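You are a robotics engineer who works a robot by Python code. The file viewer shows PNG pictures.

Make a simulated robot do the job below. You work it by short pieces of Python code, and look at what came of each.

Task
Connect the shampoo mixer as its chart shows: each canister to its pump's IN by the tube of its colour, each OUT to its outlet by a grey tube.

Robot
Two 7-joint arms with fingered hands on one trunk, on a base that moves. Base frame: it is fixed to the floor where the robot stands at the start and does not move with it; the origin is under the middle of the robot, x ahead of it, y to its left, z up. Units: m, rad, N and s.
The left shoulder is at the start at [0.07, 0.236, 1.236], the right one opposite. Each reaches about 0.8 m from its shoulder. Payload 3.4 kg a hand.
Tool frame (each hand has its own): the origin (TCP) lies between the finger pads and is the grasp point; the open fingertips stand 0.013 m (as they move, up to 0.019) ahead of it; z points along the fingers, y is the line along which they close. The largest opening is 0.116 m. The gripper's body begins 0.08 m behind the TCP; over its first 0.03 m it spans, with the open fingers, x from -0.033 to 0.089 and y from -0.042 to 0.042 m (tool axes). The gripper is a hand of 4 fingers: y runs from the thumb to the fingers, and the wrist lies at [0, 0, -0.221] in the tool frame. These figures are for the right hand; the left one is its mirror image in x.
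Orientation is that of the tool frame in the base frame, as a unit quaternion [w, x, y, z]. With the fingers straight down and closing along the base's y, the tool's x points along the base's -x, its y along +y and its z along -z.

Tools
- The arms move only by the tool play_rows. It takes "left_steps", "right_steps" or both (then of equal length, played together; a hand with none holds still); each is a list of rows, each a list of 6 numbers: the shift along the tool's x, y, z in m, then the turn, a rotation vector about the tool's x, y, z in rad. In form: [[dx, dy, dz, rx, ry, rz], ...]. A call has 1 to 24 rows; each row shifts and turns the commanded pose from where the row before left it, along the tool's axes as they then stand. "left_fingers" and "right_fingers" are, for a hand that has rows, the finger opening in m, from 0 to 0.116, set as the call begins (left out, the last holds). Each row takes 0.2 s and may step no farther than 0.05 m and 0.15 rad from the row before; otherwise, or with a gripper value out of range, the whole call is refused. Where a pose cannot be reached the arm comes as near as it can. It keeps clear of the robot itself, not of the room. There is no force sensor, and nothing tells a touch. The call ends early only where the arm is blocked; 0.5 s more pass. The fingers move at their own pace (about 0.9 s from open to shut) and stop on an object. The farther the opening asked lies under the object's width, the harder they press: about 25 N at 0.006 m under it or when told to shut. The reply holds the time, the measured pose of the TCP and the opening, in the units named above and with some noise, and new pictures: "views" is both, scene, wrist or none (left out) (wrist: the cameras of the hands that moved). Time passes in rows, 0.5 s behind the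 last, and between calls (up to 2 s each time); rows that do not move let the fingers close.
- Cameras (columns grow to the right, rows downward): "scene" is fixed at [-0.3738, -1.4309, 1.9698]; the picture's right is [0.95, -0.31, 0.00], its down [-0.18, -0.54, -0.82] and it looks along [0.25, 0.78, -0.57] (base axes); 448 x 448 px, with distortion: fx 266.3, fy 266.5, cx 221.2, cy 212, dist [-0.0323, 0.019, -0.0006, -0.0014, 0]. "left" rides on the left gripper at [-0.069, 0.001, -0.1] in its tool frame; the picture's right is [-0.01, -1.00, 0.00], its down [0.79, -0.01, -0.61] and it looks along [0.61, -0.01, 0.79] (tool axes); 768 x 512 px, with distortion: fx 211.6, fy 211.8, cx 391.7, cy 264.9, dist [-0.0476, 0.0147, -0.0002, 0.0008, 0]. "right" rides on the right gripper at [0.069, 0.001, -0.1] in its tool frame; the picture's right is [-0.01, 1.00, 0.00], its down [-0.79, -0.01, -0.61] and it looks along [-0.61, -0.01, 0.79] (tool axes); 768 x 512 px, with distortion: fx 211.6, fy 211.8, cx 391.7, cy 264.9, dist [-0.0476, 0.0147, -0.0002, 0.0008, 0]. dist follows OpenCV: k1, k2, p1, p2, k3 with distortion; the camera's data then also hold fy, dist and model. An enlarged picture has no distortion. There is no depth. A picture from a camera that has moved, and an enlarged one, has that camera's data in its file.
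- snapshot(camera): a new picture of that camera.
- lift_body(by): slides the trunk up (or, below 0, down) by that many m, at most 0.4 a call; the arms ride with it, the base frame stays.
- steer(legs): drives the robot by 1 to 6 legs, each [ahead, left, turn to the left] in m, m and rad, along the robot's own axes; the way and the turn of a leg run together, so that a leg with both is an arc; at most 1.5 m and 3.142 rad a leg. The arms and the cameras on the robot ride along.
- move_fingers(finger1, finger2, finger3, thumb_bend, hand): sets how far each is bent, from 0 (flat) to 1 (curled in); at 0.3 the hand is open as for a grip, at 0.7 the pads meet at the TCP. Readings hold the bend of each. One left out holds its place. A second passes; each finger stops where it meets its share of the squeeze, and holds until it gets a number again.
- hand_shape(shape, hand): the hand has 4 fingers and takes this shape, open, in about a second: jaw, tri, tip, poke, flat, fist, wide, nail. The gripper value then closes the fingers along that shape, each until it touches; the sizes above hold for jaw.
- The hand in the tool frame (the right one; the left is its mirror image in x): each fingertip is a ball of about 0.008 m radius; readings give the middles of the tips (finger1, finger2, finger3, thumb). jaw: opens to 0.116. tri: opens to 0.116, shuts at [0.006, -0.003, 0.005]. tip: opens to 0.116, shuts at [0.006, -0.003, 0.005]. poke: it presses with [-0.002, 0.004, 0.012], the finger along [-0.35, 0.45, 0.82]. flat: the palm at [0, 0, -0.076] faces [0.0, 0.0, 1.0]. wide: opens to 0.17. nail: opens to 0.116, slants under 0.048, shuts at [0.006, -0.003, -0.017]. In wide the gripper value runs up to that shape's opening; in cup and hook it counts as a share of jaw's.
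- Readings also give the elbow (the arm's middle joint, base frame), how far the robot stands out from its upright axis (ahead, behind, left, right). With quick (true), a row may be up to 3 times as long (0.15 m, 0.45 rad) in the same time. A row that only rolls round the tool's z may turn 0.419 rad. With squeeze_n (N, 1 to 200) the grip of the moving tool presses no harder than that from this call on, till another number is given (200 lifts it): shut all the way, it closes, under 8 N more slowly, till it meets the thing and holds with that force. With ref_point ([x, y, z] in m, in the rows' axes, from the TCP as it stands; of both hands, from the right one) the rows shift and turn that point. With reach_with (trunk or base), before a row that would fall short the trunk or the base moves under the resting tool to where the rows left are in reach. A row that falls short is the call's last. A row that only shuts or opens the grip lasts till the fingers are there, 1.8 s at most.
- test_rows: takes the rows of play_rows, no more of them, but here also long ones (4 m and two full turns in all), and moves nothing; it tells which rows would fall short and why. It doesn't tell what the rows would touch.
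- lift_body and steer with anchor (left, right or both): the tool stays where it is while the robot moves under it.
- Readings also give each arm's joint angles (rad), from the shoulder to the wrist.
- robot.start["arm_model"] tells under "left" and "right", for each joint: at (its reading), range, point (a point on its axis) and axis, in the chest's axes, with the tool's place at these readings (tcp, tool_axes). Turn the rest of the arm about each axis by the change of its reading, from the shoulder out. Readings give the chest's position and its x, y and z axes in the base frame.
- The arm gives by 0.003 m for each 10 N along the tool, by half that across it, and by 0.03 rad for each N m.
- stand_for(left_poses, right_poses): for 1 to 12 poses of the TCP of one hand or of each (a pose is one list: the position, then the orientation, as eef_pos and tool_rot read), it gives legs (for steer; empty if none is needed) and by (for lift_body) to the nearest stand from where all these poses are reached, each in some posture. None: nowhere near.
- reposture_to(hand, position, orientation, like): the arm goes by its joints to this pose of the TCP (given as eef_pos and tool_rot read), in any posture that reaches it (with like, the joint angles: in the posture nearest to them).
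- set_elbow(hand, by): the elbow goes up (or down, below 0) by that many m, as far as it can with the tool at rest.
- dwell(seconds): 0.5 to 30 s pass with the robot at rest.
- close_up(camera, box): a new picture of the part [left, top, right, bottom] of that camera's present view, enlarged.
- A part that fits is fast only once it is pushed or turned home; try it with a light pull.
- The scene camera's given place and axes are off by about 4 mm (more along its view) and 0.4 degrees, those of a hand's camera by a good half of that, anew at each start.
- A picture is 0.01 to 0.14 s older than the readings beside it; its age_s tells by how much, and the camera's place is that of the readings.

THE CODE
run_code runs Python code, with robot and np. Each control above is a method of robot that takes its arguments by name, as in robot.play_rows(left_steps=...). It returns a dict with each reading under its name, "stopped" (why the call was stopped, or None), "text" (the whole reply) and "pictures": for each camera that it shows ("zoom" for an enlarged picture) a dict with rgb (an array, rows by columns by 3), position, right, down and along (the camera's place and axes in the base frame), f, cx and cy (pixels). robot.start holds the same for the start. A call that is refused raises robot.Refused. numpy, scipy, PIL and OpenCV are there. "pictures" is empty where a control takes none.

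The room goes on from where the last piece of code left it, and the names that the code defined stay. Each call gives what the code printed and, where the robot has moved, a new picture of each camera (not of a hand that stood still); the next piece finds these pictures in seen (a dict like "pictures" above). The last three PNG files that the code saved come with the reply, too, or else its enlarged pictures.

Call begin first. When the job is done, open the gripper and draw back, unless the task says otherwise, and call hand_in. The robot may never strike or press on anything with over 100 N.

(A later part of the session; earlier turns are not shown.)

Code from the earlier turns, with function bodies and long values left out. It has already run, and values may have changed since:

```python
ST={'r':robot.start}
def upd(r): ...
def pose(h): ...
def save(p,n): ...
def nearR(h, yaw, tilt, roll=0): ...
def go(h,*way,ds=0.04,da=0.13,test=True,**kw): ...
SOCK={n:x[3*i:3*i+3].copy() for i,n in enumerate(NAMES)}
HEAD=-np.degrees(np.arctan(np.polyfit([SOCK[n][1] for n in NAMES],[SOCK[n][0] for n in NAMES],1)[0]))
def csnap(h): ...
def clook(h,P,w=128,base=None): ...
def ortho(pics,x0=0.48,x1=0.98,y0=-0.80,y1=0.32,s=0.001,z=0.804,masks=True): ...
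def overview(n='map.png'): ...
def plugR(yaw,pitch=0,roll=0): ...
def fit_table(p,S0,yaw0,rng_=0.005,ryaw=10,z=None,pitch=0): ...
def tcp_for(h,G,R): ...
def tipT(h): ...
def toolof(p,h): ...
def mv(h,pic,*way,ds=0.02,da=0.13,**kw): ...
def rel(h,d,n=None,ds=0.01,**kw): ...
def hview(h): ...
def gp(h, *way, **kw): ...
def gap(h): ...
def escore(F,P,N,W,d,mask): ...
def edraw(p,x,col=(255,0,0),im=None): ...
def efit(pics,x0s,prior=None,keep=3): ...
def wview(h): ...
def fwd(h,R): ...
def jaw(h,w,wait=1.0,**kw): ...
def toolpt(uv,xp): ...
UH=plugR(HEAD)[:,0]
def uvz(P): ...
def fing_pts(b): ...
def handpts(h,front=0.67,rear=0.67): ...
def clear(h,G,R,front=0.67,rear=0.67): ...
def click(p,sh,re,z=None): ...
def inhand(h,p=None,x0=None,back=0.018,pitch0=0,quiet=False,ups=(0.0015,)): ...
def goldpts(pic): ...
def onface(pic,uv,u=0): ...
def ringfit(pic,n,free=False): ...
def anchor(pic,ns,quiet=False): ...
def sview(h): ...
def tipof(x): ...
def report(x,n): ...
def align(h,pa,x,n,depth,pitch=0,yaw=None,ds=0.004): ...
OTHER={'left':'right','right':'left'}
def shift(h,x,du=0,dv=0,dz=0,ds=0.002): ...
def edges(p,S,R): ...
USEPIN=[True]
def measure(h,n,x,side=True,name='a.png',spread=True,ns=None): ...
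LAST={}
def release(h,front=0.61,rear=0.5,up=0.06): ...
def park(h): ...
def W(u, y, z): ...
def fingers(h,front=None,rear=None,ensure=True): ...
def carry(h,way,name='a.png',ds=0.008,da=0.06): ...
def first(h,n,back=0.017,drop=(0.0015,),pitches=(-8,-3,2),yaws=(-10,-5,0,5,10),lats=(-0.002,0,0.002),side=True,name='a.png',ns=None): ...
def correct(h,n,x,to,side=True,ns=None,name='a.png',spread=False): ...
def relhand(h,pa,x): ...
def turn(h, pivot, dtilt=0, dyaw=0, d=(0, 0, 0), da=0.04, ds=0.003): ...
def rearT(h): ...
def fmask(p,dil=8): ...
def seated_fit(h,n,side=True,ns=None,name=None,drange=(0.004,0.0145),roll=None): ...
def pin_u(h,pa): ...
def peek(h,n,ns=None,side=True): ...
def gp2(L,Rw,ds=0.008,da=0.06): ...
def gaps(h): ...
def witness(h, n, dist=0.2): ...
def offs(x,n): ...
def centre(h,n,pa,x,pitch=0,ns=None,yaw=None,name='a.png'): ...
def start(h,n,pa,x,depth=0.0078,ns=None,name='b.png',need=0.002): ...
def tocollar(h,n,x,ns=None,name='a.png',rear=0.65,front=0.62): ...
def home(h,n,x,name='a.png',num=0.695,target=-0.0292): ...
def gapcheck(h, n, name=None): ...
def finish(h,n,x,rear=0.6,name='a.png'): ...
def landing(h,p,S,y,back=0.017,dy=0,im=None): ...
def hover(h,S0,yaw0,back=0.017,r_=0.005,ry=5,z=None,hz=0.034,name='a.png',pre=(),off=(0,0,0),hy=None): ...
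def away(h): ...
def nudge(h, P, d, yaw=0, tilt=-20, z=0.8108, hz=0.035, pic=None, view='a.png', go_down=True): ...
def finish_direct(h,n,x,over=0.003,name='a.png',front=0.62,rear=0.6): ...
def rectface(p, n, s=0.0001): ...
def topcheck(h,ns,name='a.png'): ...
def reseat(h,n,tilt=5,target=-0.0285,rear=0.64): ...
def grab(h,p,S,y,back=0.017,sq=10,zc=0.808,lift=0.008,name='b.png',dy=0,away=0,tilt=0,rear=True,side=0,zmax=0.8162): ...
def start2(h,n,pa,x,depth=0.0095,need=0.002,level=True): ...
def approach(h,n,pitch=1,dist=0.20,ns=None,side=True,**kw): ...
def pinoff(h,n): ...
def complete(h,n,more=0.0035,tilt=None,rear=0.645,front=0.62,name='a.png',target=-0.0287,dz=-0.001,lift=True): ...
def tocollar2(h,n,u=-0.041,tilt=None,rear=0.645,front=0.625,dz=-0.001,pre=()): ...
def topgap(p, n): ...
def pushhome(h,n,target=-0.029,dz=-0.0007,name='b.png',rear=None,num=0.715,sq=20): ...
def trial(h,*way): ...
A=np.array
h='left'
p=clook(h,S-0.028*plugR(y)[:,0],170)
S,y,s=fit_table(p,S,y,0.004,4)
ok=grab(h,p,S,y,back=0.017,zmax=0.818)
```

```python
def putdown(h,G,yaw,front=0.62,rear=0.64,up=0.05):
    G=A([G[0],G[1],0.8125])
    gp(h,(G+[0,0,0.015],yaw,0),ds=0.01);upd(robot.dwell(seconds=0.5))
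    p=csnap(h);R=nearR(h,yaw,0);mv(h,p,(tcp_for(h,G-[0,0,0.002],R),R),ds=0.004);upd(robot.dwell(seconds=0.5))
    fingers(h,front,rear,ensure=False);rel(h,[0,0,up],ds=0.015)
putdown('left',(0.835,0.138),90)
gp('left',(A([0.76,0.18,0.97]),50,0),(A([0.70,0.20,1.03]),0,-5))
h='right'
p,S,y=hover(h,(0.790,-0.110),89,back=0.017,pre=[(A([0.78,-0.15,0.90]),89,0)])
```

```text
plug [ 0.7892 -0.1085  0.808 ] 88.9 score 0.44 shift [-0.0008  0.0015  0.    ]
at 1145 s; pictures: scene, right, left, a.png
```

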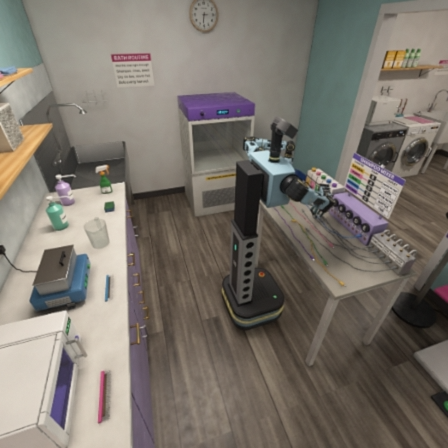

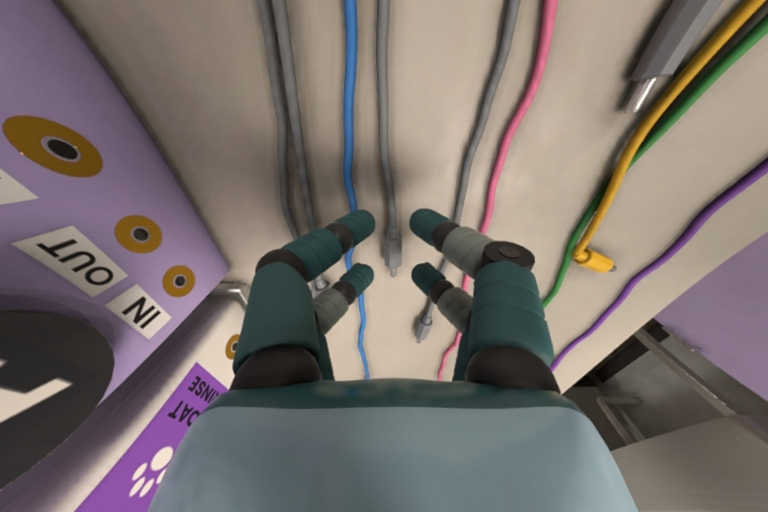

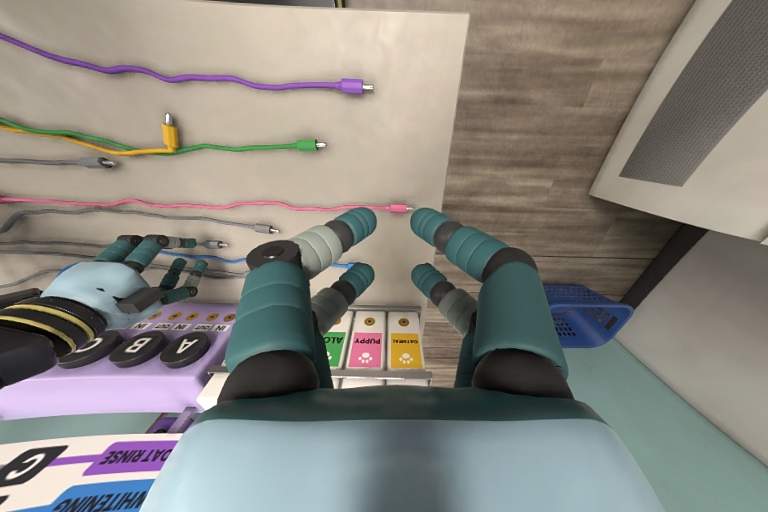

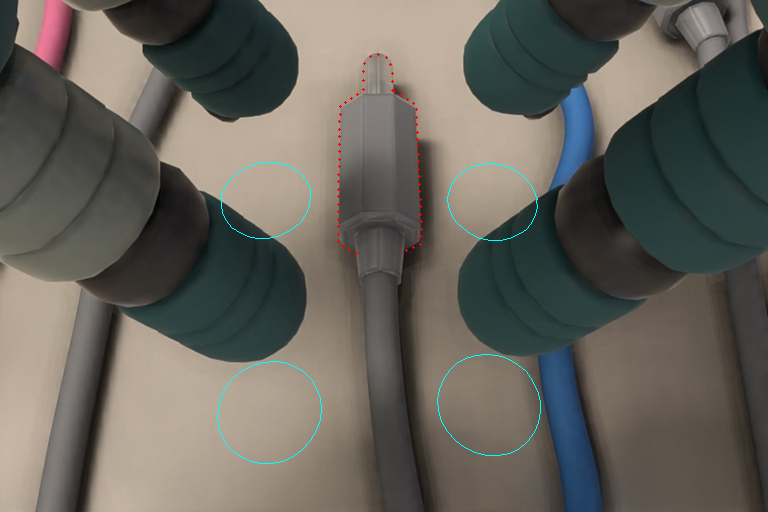

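```python
ok=grab(h,p,S,y,back=0.017,side=0.002,zmax=0.817);print(ok)
n='Eo';Gf=SOCK[n]-0.058*UH;Gf[2]=0.848
WAY=[(A([0.78,-0.14,0.86]),90,0),(A([0.74,-0.24,0.99]),80,0),(A([0.68,-0.36,1.02]),50,0),(A([0.67,-0.45,0.97]),15,0),(A([0.72,-0.47,0.90]),0,2),(A([0.80,-0.474,0.87]),0,4),(Gf,HEAD,6)]
trial(h,*WAY)
```

```text
right bend [0.69, 0.67, 0.67, 0.7] tips [[0.0189, 0.0085, 0.0062], [-0.019, 0.0123, 0.0054], [-0.0196, -0.0124, 0.0056], [0.0177, -0.008, 0.0056]]
tcp z 0.8139 0.8138 0.8145 gaps (np.float64(0.0247), np.float64(0.0165))
True
8 every row is in reach
right fingertips at the last pose, as now bent (base frame): [[0.831, -0.465, 0.844], [0.868, -0.463, 0.849], [0.868, -0.487, 0.849], [0.831, -0.482, 0.844]]
at 1154 s; pictures: scene, right, b.png
```

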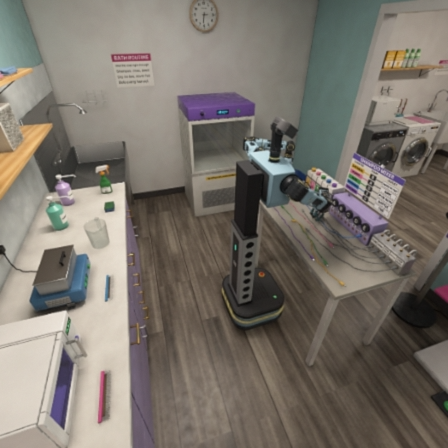

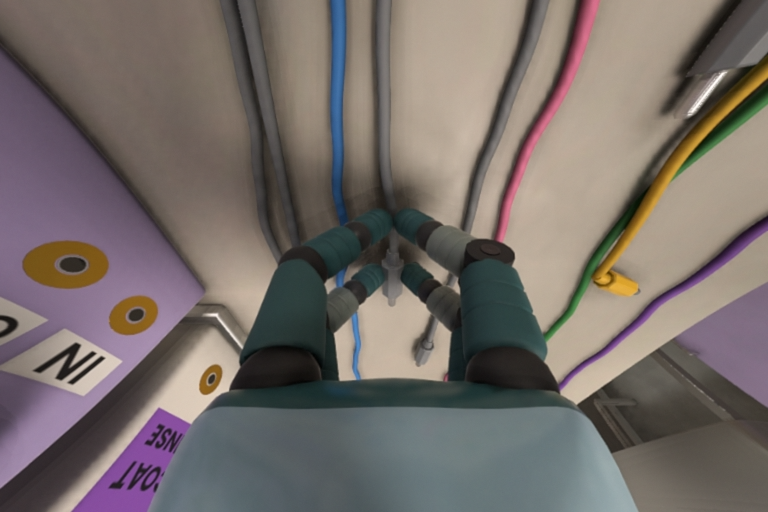

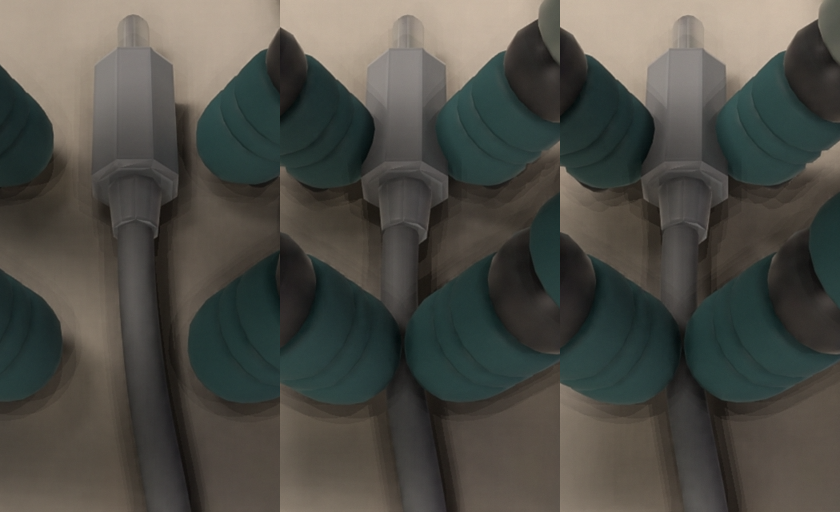

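```python
ok=carry(h,WAY[:3])
fingers('left',0,0)
go('left',(A([0.70,0.10,1.0]),nearR('left',-45,5)),(A([0.70,-0.05,0.98]),nearR('left',-85,20)))
upd(robot.dwell(seconds=0.5))
save(clook('left',A([0.75,-0.45,0.87]),300),'b.png')
```

```text
gaps 0.0247 0.0165 | gaps 0.0247 0.0155 | gaps 0.0247 0.0155 |
at 1176 s; pictures: scene, right, left, a.png, b.png
```

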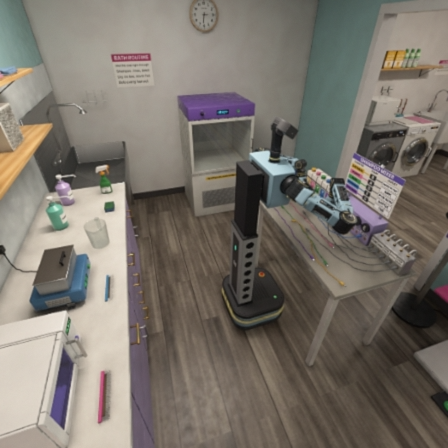

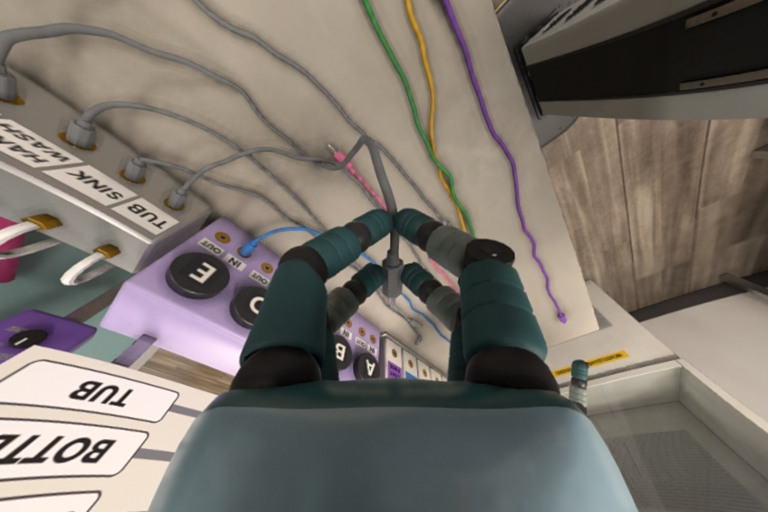

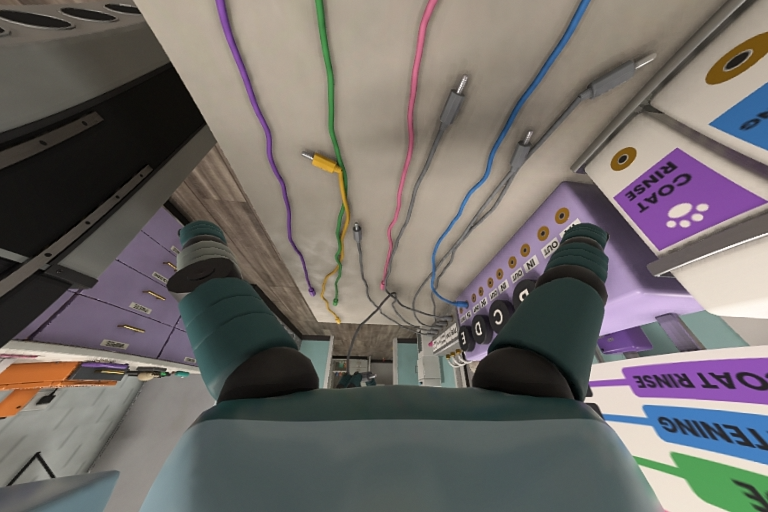

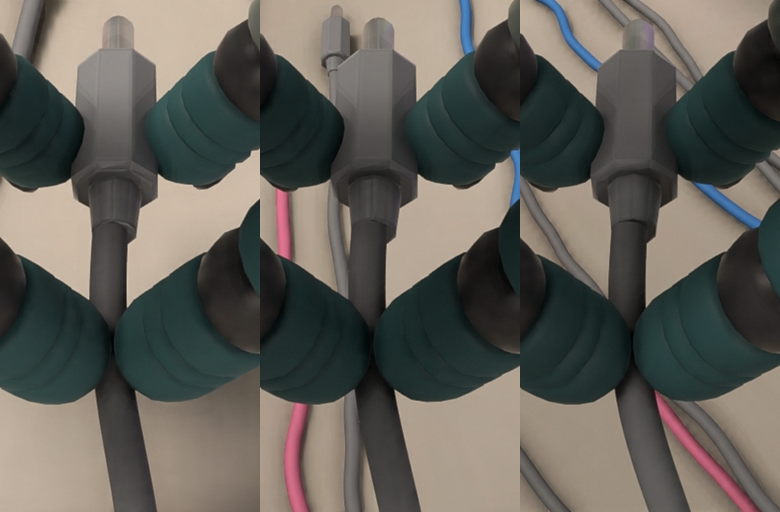

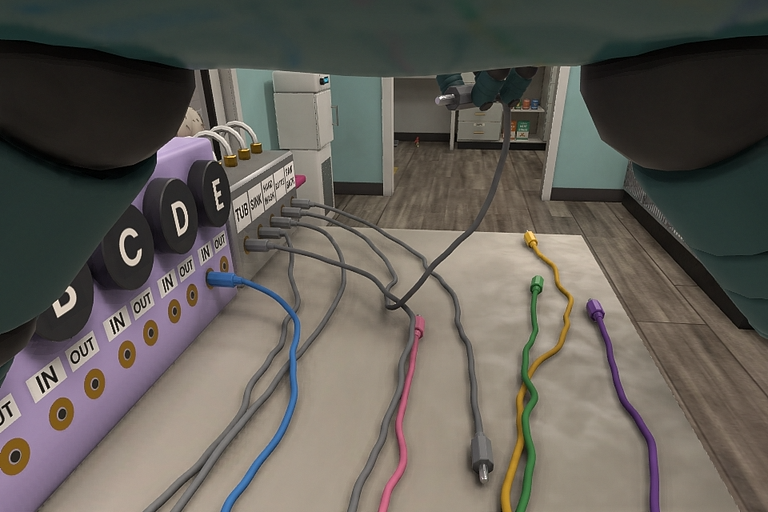

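```python
ims=[]
ok=carry(h,[(A([0.67,-0.47,0.97]),15,0),(A([0.71,-0.49,0.90]),0,2)],name=None)
ims.append(clook('left',A([0.75,-0.45,0.85]),240)['rgb'][:,100:700])
if ok:
    ok=carry(h,WAY[5:])
    ims.append(clook('left',A([0.75,-0.45,0.85]),240)['rgb'][:,100:700])
save(np.hstack(ims),'b.png')
```

```text
gaps 0.0247 0.0155 | gaps 0.0247 0.0155 | 
gaps 0.0247 0.0163 | gaps 0.0247 0.0163 |
at 1189 s; pictures: scene, right, a.png, b.png
```

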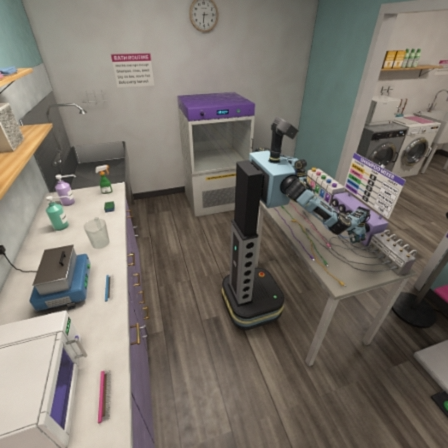

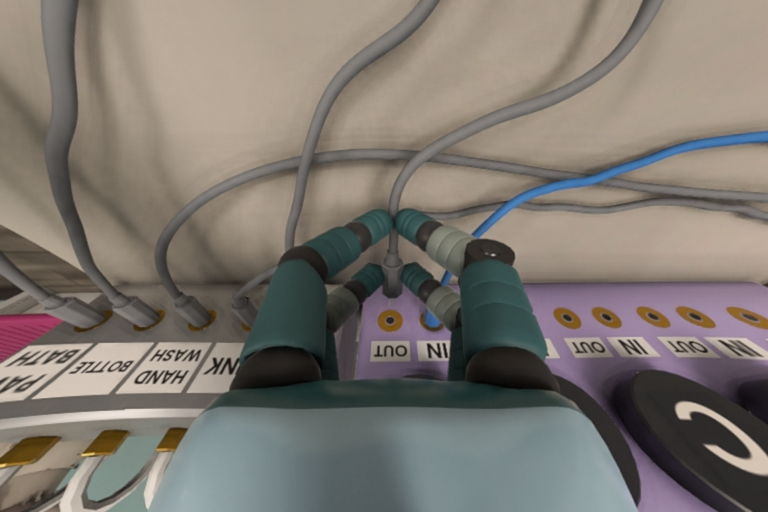

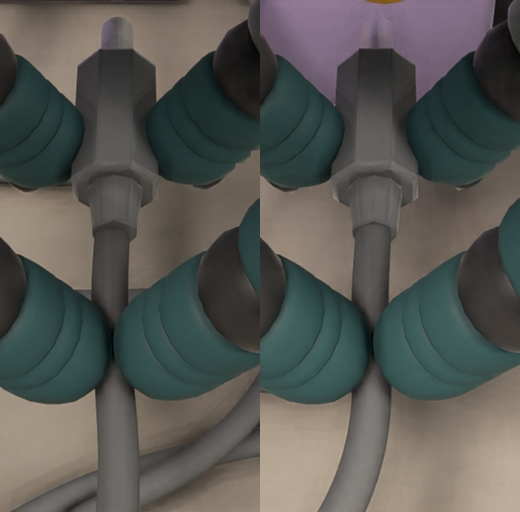

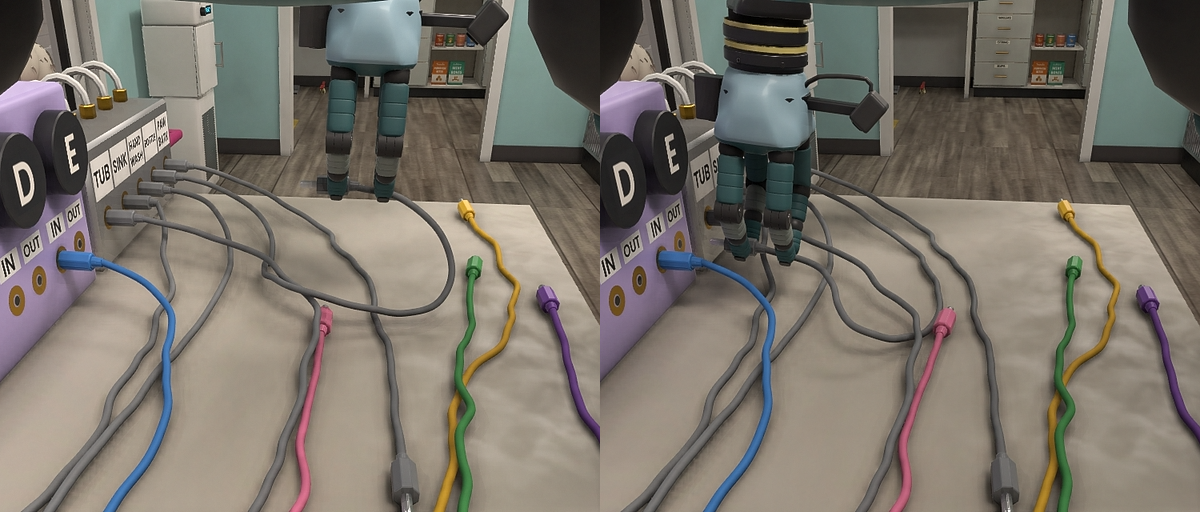

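```python
x,pa=approach(h,'Eo',pitch=7,dist=0.20,ns=['Do','Di'])
```

```text
tip depth -28.4 left 0.4 up 3.9 mm; yaw err -0.8 pitch 5.9 roll -3
rel. hand: yaw -1.2 pitch -0.0 | pinch back 15.9 side -1.2 above axis 1.5 mm, score 0.365
clear ('pump', np.float64(0.0145))
tip depth -5.2 left 0.1 up -2.4 mm; yaw err -0.3 pitch 2.9 roll -3
tip depth -1.2 left 0.6 up -2.6 mm; yaw err -0.2 pitch 0.6 roll -4
tip depth -2.9 left -0.1 up -0.0 mm; yaw err -0.2 pitch 1.8 roll -0
(np.float64(0.0247), np.float64(0.0163))
extra tilt 0.0 ('pump', np.float64(0.002)) raise 0.0
pinch u -29.0 left -0.9 up 1.4 gap 24.7
depth by travel 3.4 (np.float64(0.0247), np.float64(0.0163))
at 1204 s; pictures: scene, right, left, a.png, b.png
```

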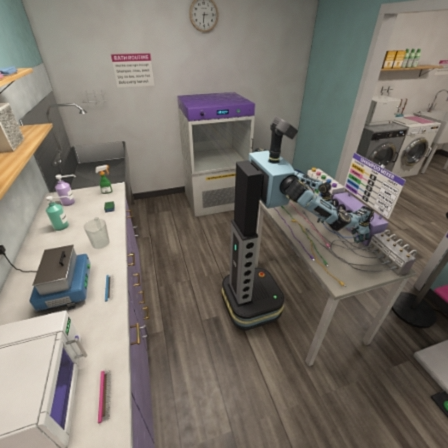

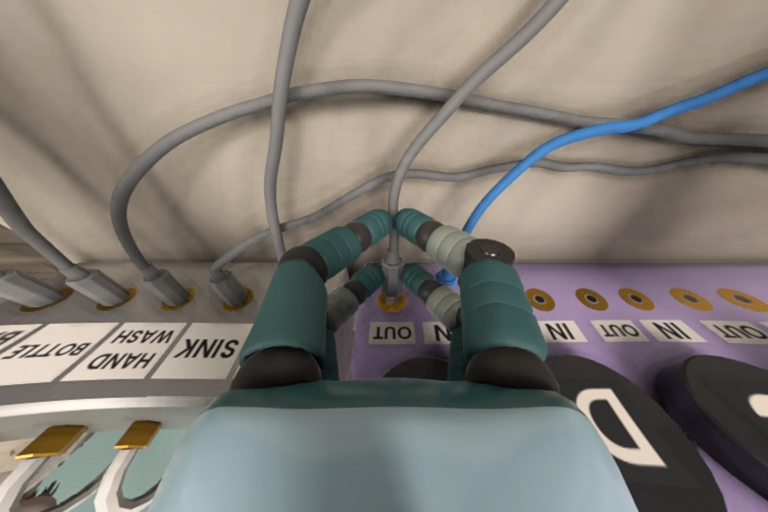

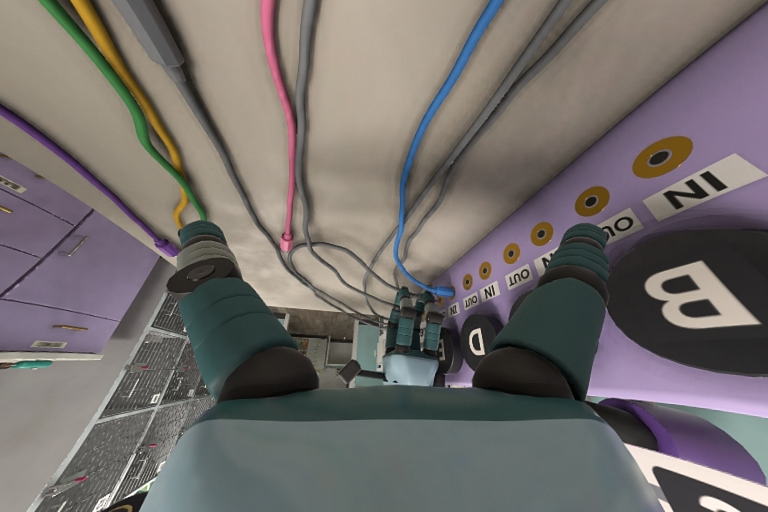

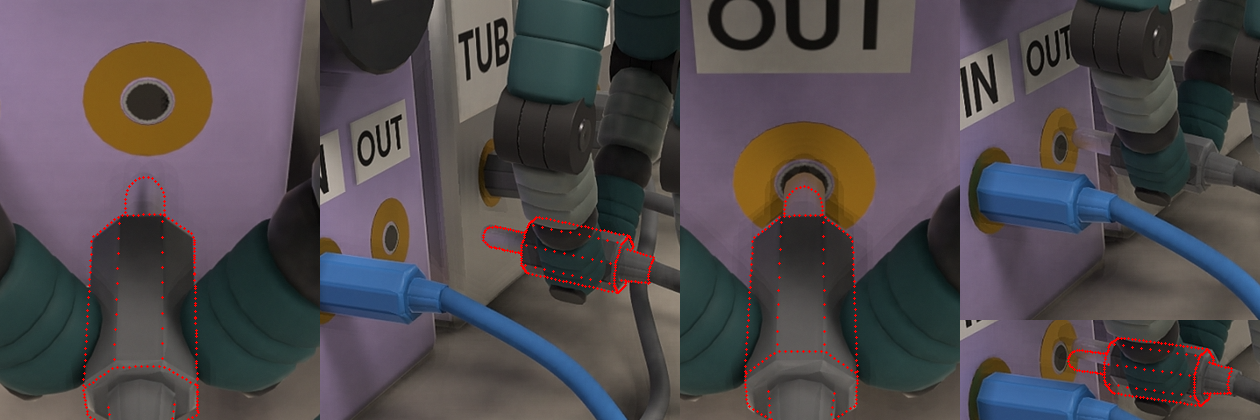

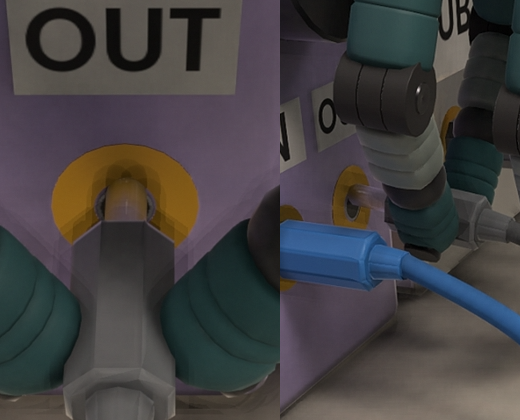

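```python
shift(h,x,-0.009)
im=peek(h,'Eo');save(im,'a.png')
```

```text
pinch u -30.3 left -0.7 up 0.9 gap 24.7
at 1206 s; pictures: scene, a.png
```

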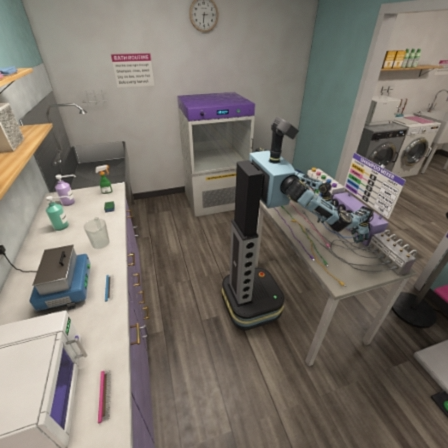

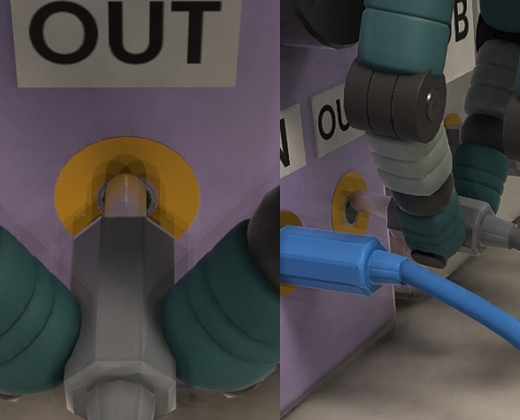

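```python
INH={}
def set_inh(h,pa,x):
    pt,Rt=toolof(pa,h);INH[h]=(Rt.T@(x[:3]-pt),Rt.T@plugR(*x[3:6]))
def predict(h,pa):
    pt,Rt=toolof(pa,h);P=pt+Rt@INH[h][0];R=Rt@INH[h][1];a=R[:,0]
    yaw=np.degrees(np.arctan2(a[1],a[0]));pi=np.degrees(np.arcsin(a[2]));Q=plugR(yaw,pi).T@R
    return np.r_[P,yaw,pi,np.degrees(np.arctan2(Q[2,1],Q[1,1]))]
def measure(h,n,x,side=True,name='a.png',spread=True,ns=None,wp=1.0):
    pa=anchor(sview(h),[n],True);pics=[pa];x0=predict(h,pa)
    USEPIN[0]=(uvz(tipof(x0))[0,0]<-0.0005)
    if side: pics.append(anchor(clook(OTHER[h],SOCK[n]-0.02*UH,128),[n]+list(ns or []),True))
    pr=lambda z: wp*(0.004*np.sum(((z[:3]-x0[:3])*1e3)**2)+0.001*(z[3]-x0[3])**2+0.003*(z[4]-x0[4])**2+0.0002*(z[5]-x0[5])**2)
    x,s=efit(pics,[x0],prior=pr,keep=1)
    d=offs(x0,n);print('   pred %.1f %.1f %.1f |'%tuple(d*1e3),end=' ');report(x,n)
    ims=[edraw(pa,x)[:420,244:524]]
    if side: ims+=[pics[1]['rgb'][96:416,220:520]];ims[-1]=np.vstack([ims[-1],edraw(pics[1],x)[206:306,220:520]])
    LAST['im']=np.hstack(ims);LAST['pics']=pics;USEPIN[0]=True
    if name: save(LAST['im'],name)
    return x,pa
def approach(h,n,pitch=1,dist=0.20,ns=None,side=True,go_in=True,**kw):
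    if side: witness(OTHER[h],n,dist)
    x,pa=first(h,n,ns=ns,name=None,**kw);i0=LAST['im'][:420,:680];set_inh(h,pa,x)
    x,pa=centre(h,n,pa,x,pitch=pitch,ns=ns,name=None);i1=LAST['im']
    d=offs(x,n);save(np.hstack([i0,i1]),'a.png')
    if go_in and np.hypot(d[1],d[2])<0.0012:
        im,dep=start2(h,n,pa,x);save(im,'b.png')
    return x,pa
shift(h,x,-0.022)
x,pa=approach(h,'Eo',pitch=7,dist=0.20,ns=['Do','Di'],go_in=False)
```

```text
tip depth -24.0 left -0.4 up 3.2 mm; yaw err -0.9 pitch 6.5 roll -2
rel. hand: yaw -1.6 pitch -0.3 | pinch back 15.7 side -1.2 above axis 1.3 mm, score 0.368
clear ('pump', np.float64(0.0148))
   pred -5.5 0.5 0.3 | tip depth -5.5 left 0.6 up 0.7 mm; yaw err 0.3 pitch 7.8 roll -3
   pred -3.1 0.4 -0.9 | tip depth -2.8 left 0.6 up -0.5 mm; yaw err 0.4 pitch 7.2 roll -3
(np.float64(0.0247), np.float64(0.0163))
at 1214 s; pictures: scene, right, a.png
```

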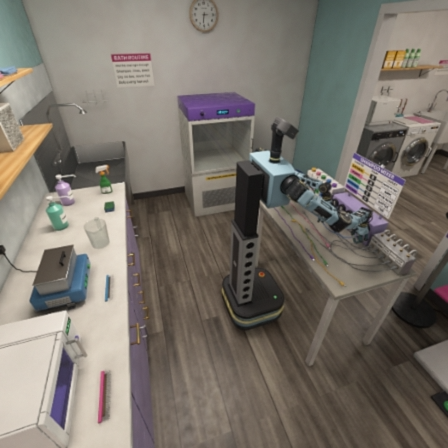

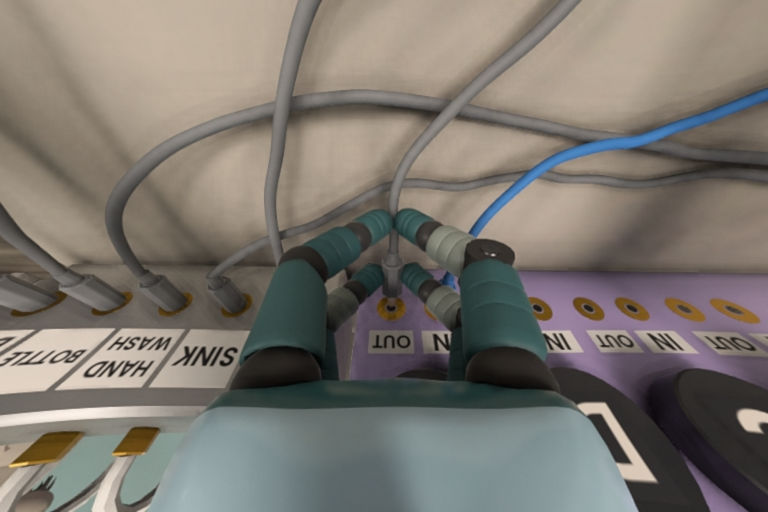

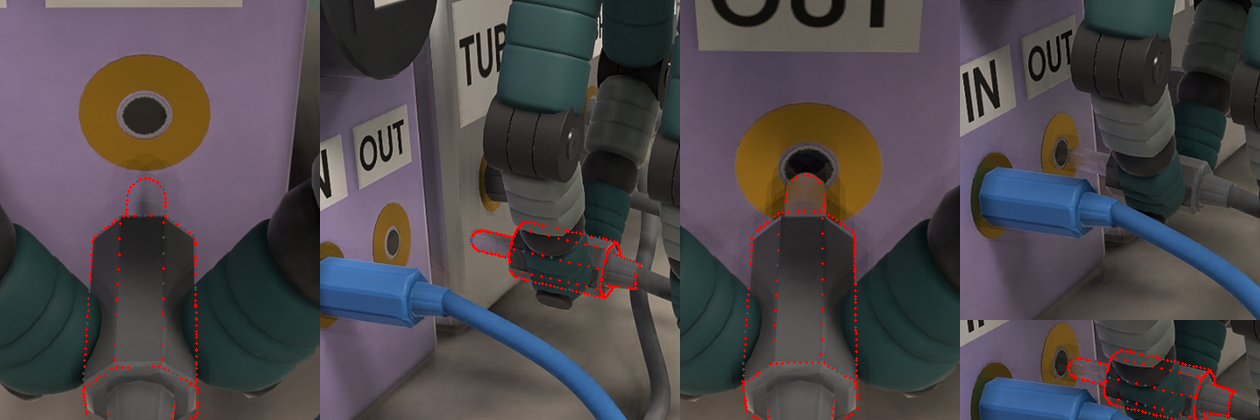

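```python
im,dep=start2(h,'Eo',pa,x);save(im,'b.png')
```

```text
extra tilt 2.0 ('pump', np.float64(0.0028)) raise 2.0
pinch u -21.9 left -1.9 up -2.1 gap 24.7
depth by travel 8.1 (np.float64(0.0247), np.float64(0.0148))
at 1220 s; pictures: scene, right, b.png
```

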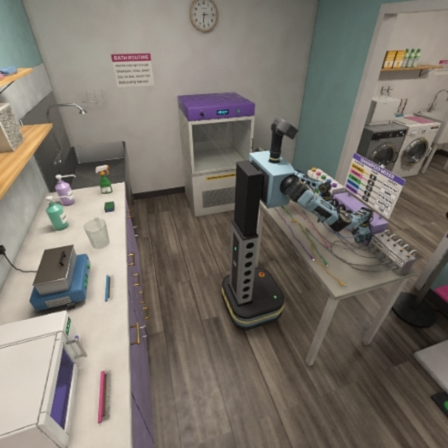

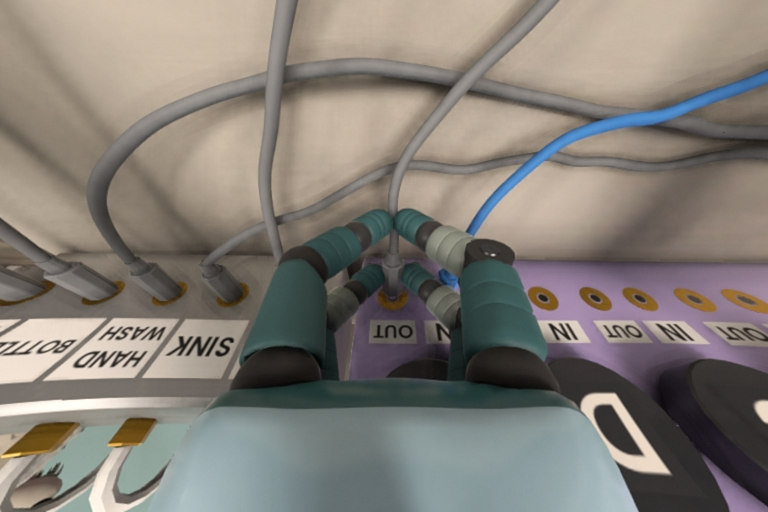

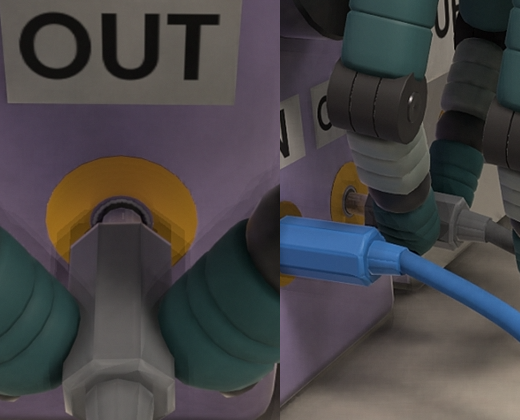

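```python
im=complete(h,'Eo',more=0.003,front=0.632,rear=0.65)
```

```text
pinch u -21.2 left -1.7 up -0.7 gap 24.7
pinch u -40.5 left 0.7 up -1.0 gap 36.9
at 1229 s; pictures: scene, right, a.png
```

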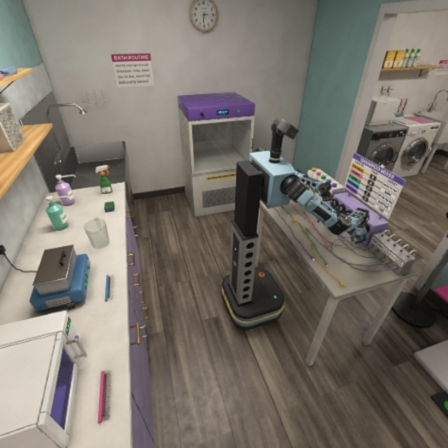

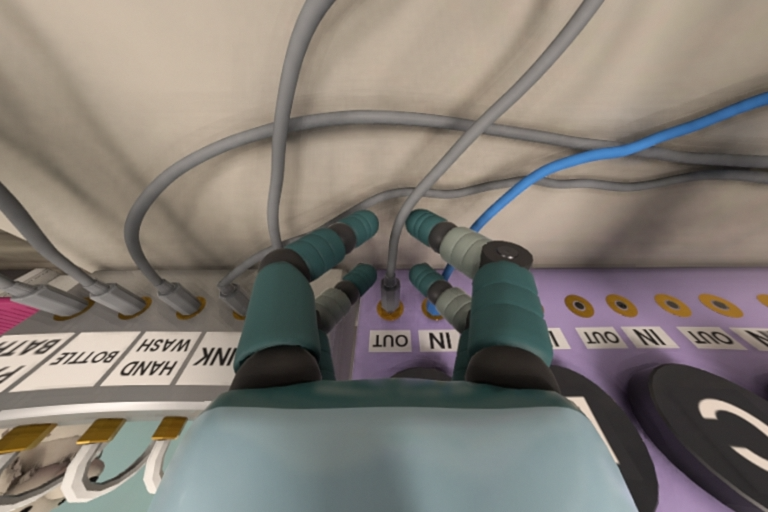

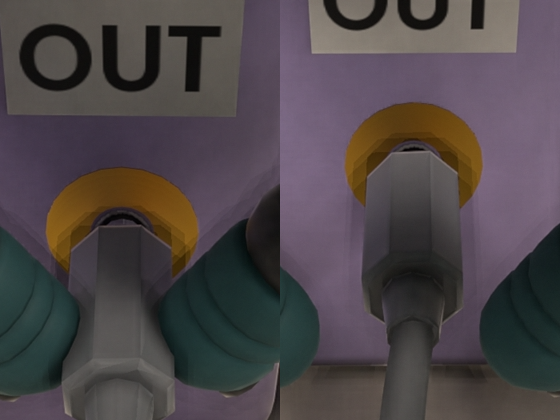

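```python
im=pushhome(h,'Eo')
```

```text
right bend [0.65, 0.69, 0.69, 0.65] tips [[0.0197, 0.0152, 0.0037], [-0.0195, 0.0103, 0.0056], [-0.0187, -0.0096, 0.0049], [0.0175, -0.0155, 0.0052]]
[(-40.4, 19.9), (-39.7, 19.7), (-36.8, 18.7), (-35.9, 18.7), (-31.0, 18.5), (-29.2, 18.7), (-28.9, 18.7)]
pinch u -28.9 left -0.4 up -0.1 gap 18.7
pinch u -29.6 left 0.1 up -0.2 gap 18.7
at 1249 s; pictures: scene, right, b.png
```

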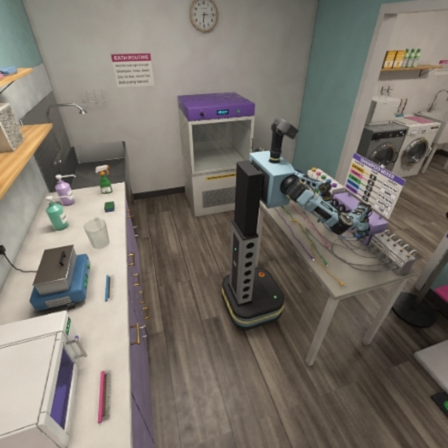

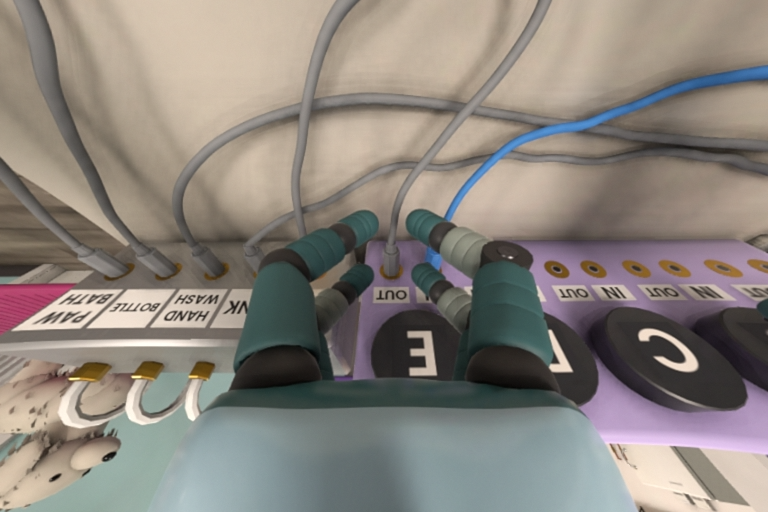

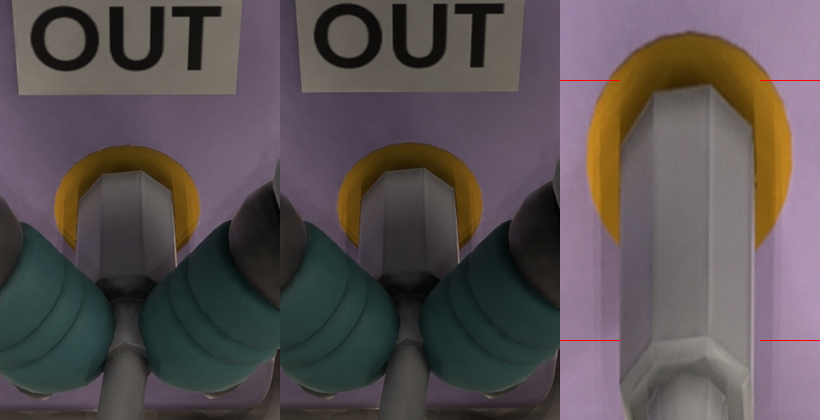

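```python
def offwit(h,y=None):
    # take the watching hand back up
    s=1 if h=='left' else -1;p_,R_=pose(h)
    y=(ST['r']['robot x, y, heading'][1]+0.30*s) if y is None else y
    go(h,(A([0.75,p_[1]+0.04*s,0.97]),nearR(h,-45*s,10)),(A([0.72,y,1.03]),nearR(h,0,-5)))
def up(h,y=None):
    s=1 if h=='left' else -1;p_,R_=pose(h);y=p_[1] if y is None else y
    go(h,(A([min(p_[0],0.77),p_[1],0.96]),nearR(h,0,5)),(A([0.72,y,1.03]),nearR(h,0,-5)))
offwit('left',0.0);up('right',-0.48)
ps=overview()
h='right'
gp(h,(A([0.68,-0.33,0.96]),45,0))
fingers(h,0.628,0.648)
p,S,y=hover(h,(0.657,-0.226),90,back=0.017,pre=[(A([0.66,-0.25,0.90]),90,0)])
```

```text
go err (array([-0.0013, -0.0029,  0.0028]), array([-0.1621,  0.    ,  0.1621]))
plug [ 0.656  -0.2238  0.808 ] 91.7 score 0.40 shift [-0.001   0.0022  0.    ]
at 1261 s; pictures: scene, right, left, map.png, a.png
```

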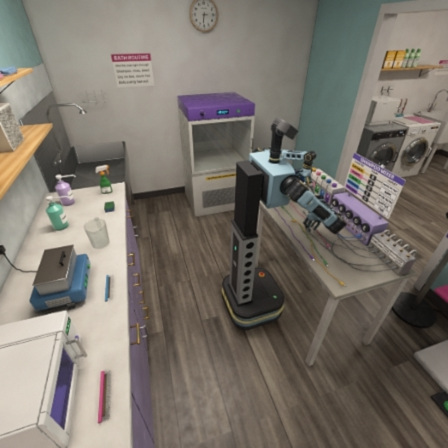

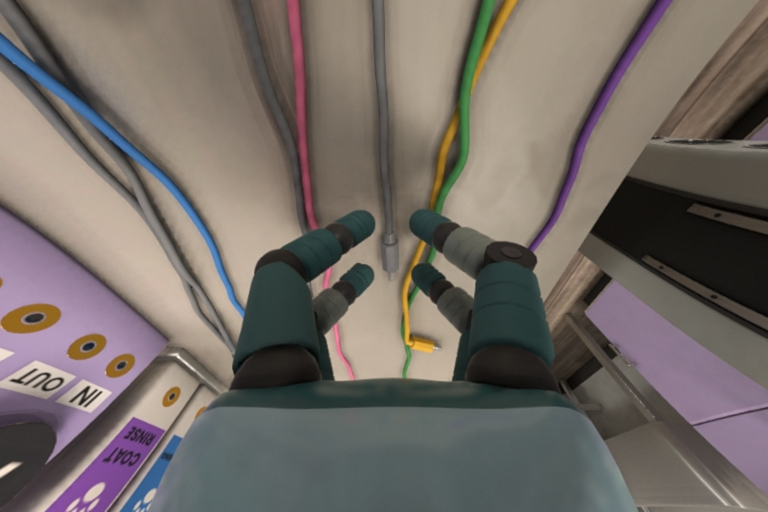

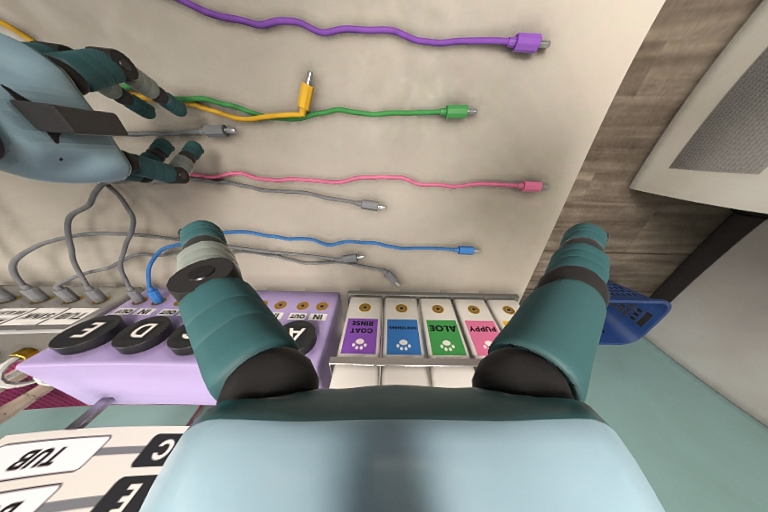

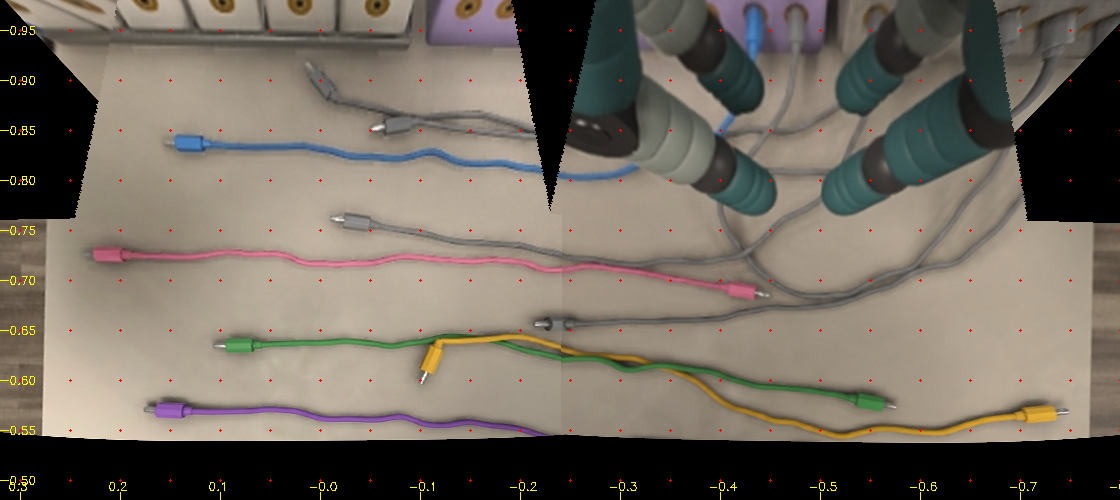

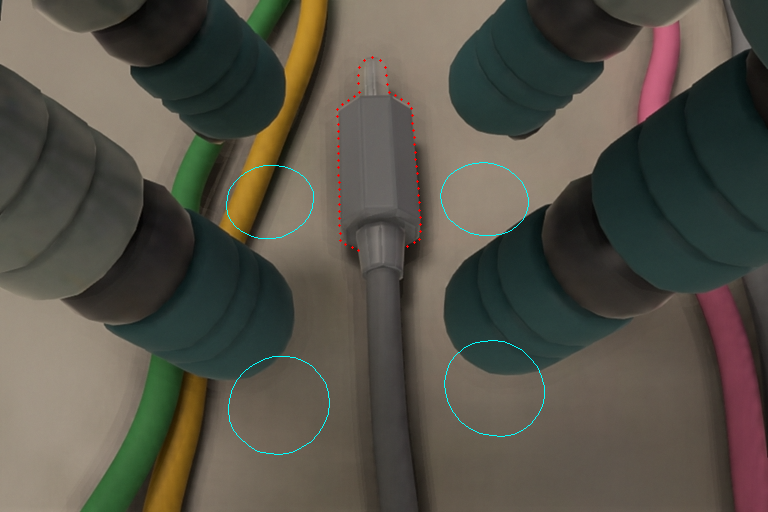

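```python
fingers(h,0.645,0.65)
grab(h,p,S,y,back=0.032,lift=0.004,side=-0.002,zmax=0.817,name='b.png')
rel(h,[0.015,0,0],ds=0.004);rel(h,[0,0,-0.003]);upd(robot.dwell(seconds=0.5))
fingers(h,0.628,0.648,ensure=False);rel(h,[0,0,0.03]);fingers(h,0.628,0.648)
p,S,y=hover(h,(S[0]+0.014,S[1]),90,back=0.017,r_=0.006,ry=10)
```

```text
right bend [0.68, 0.7, 0.68, 0.7] tips [[0.019, 0.0083, 0.0054], [-0.0194, 0.0084, 0.0064], [-0.0193, -0.0103, 0.0061], [0.0186, -0.0041, 0.0059]]
tcp z 0.8145 0.8155 0.815 gaps (np.float64(0.0187), np.float64(0.0124))
plug [ 0.6744 -0.2218  0.808 ] 85.4 score 0.43 shift [0.0045 0.0019 0.    ]
at 1281 s; pictures: scene, right, b.png, a.png
```

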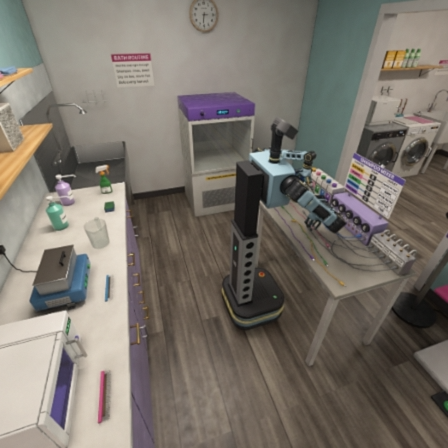

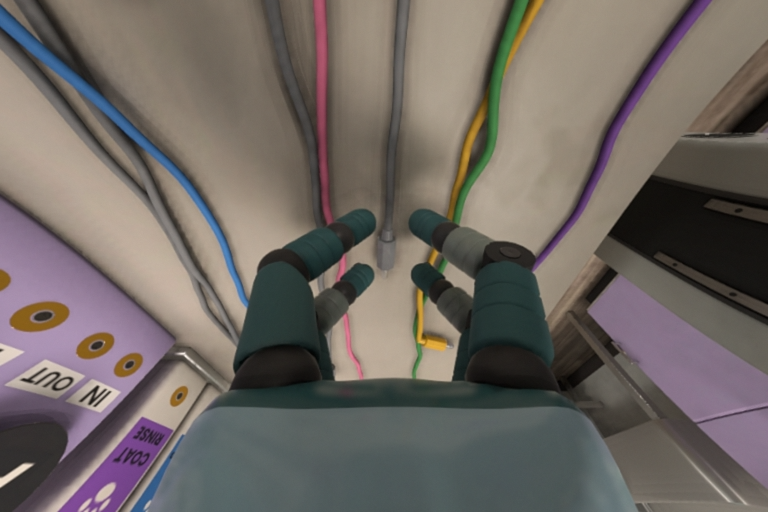

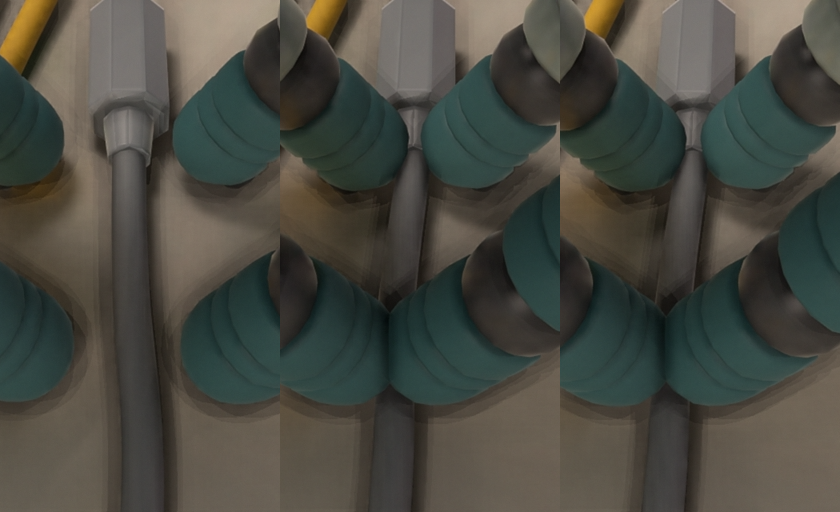

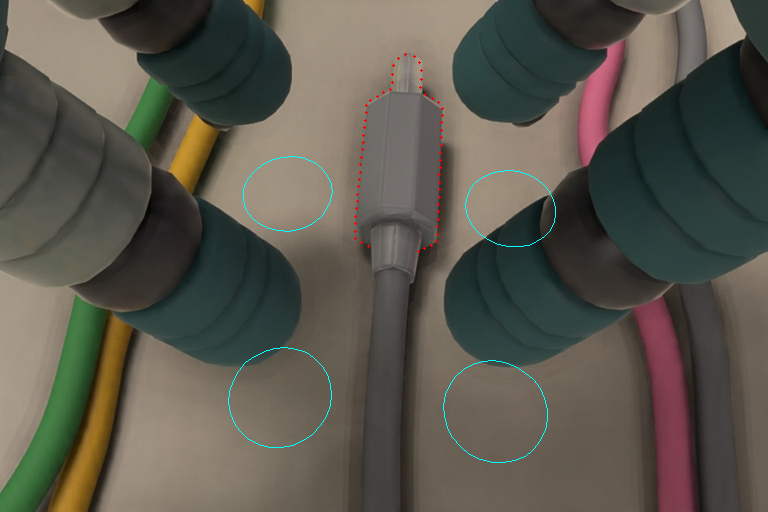

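```python
ok=grab(h,p,S,y,back=0.017,zmax=0.817);print(ok)
n='Do';Gf=SOCK[n]-0.058*UH;Gf[2]=0.848
if ok and gaps(h)[1]>0.0145:
    ok=carry(h,[(A([0.678,-0.25,0.86]),85,0),(A([0.69,-0.33,0.95]),55,0),(A([0.73,-0.42,0.95]),10,0),(A([0.80,-0.405,0.89]),0,4),(Gf,HEAD,6)])
```

```text
right bend [0.69, 0.66, 0.68, 0.7] tips [[0.019, 0.0091, 0.0055], [-0.0185, 0.0143, 0.0044], [-0.0191, -0.0097, 0.0052], [0.0196, -0.0067, 0.0065]]
tcp z 0.8136 0.814 0.8153 gaps (np.float64(0.024), np.float64(0.0158))
True
gaps 0.0240 0.0158 | gaps 0.0240 0.0158 | gaps 0.0240 0.0158 | gaps 0.0240 0.0158 | gaps 0.0240 0.0158 |
at 1304 s; pictures: scene, right, b.png, a.png
```

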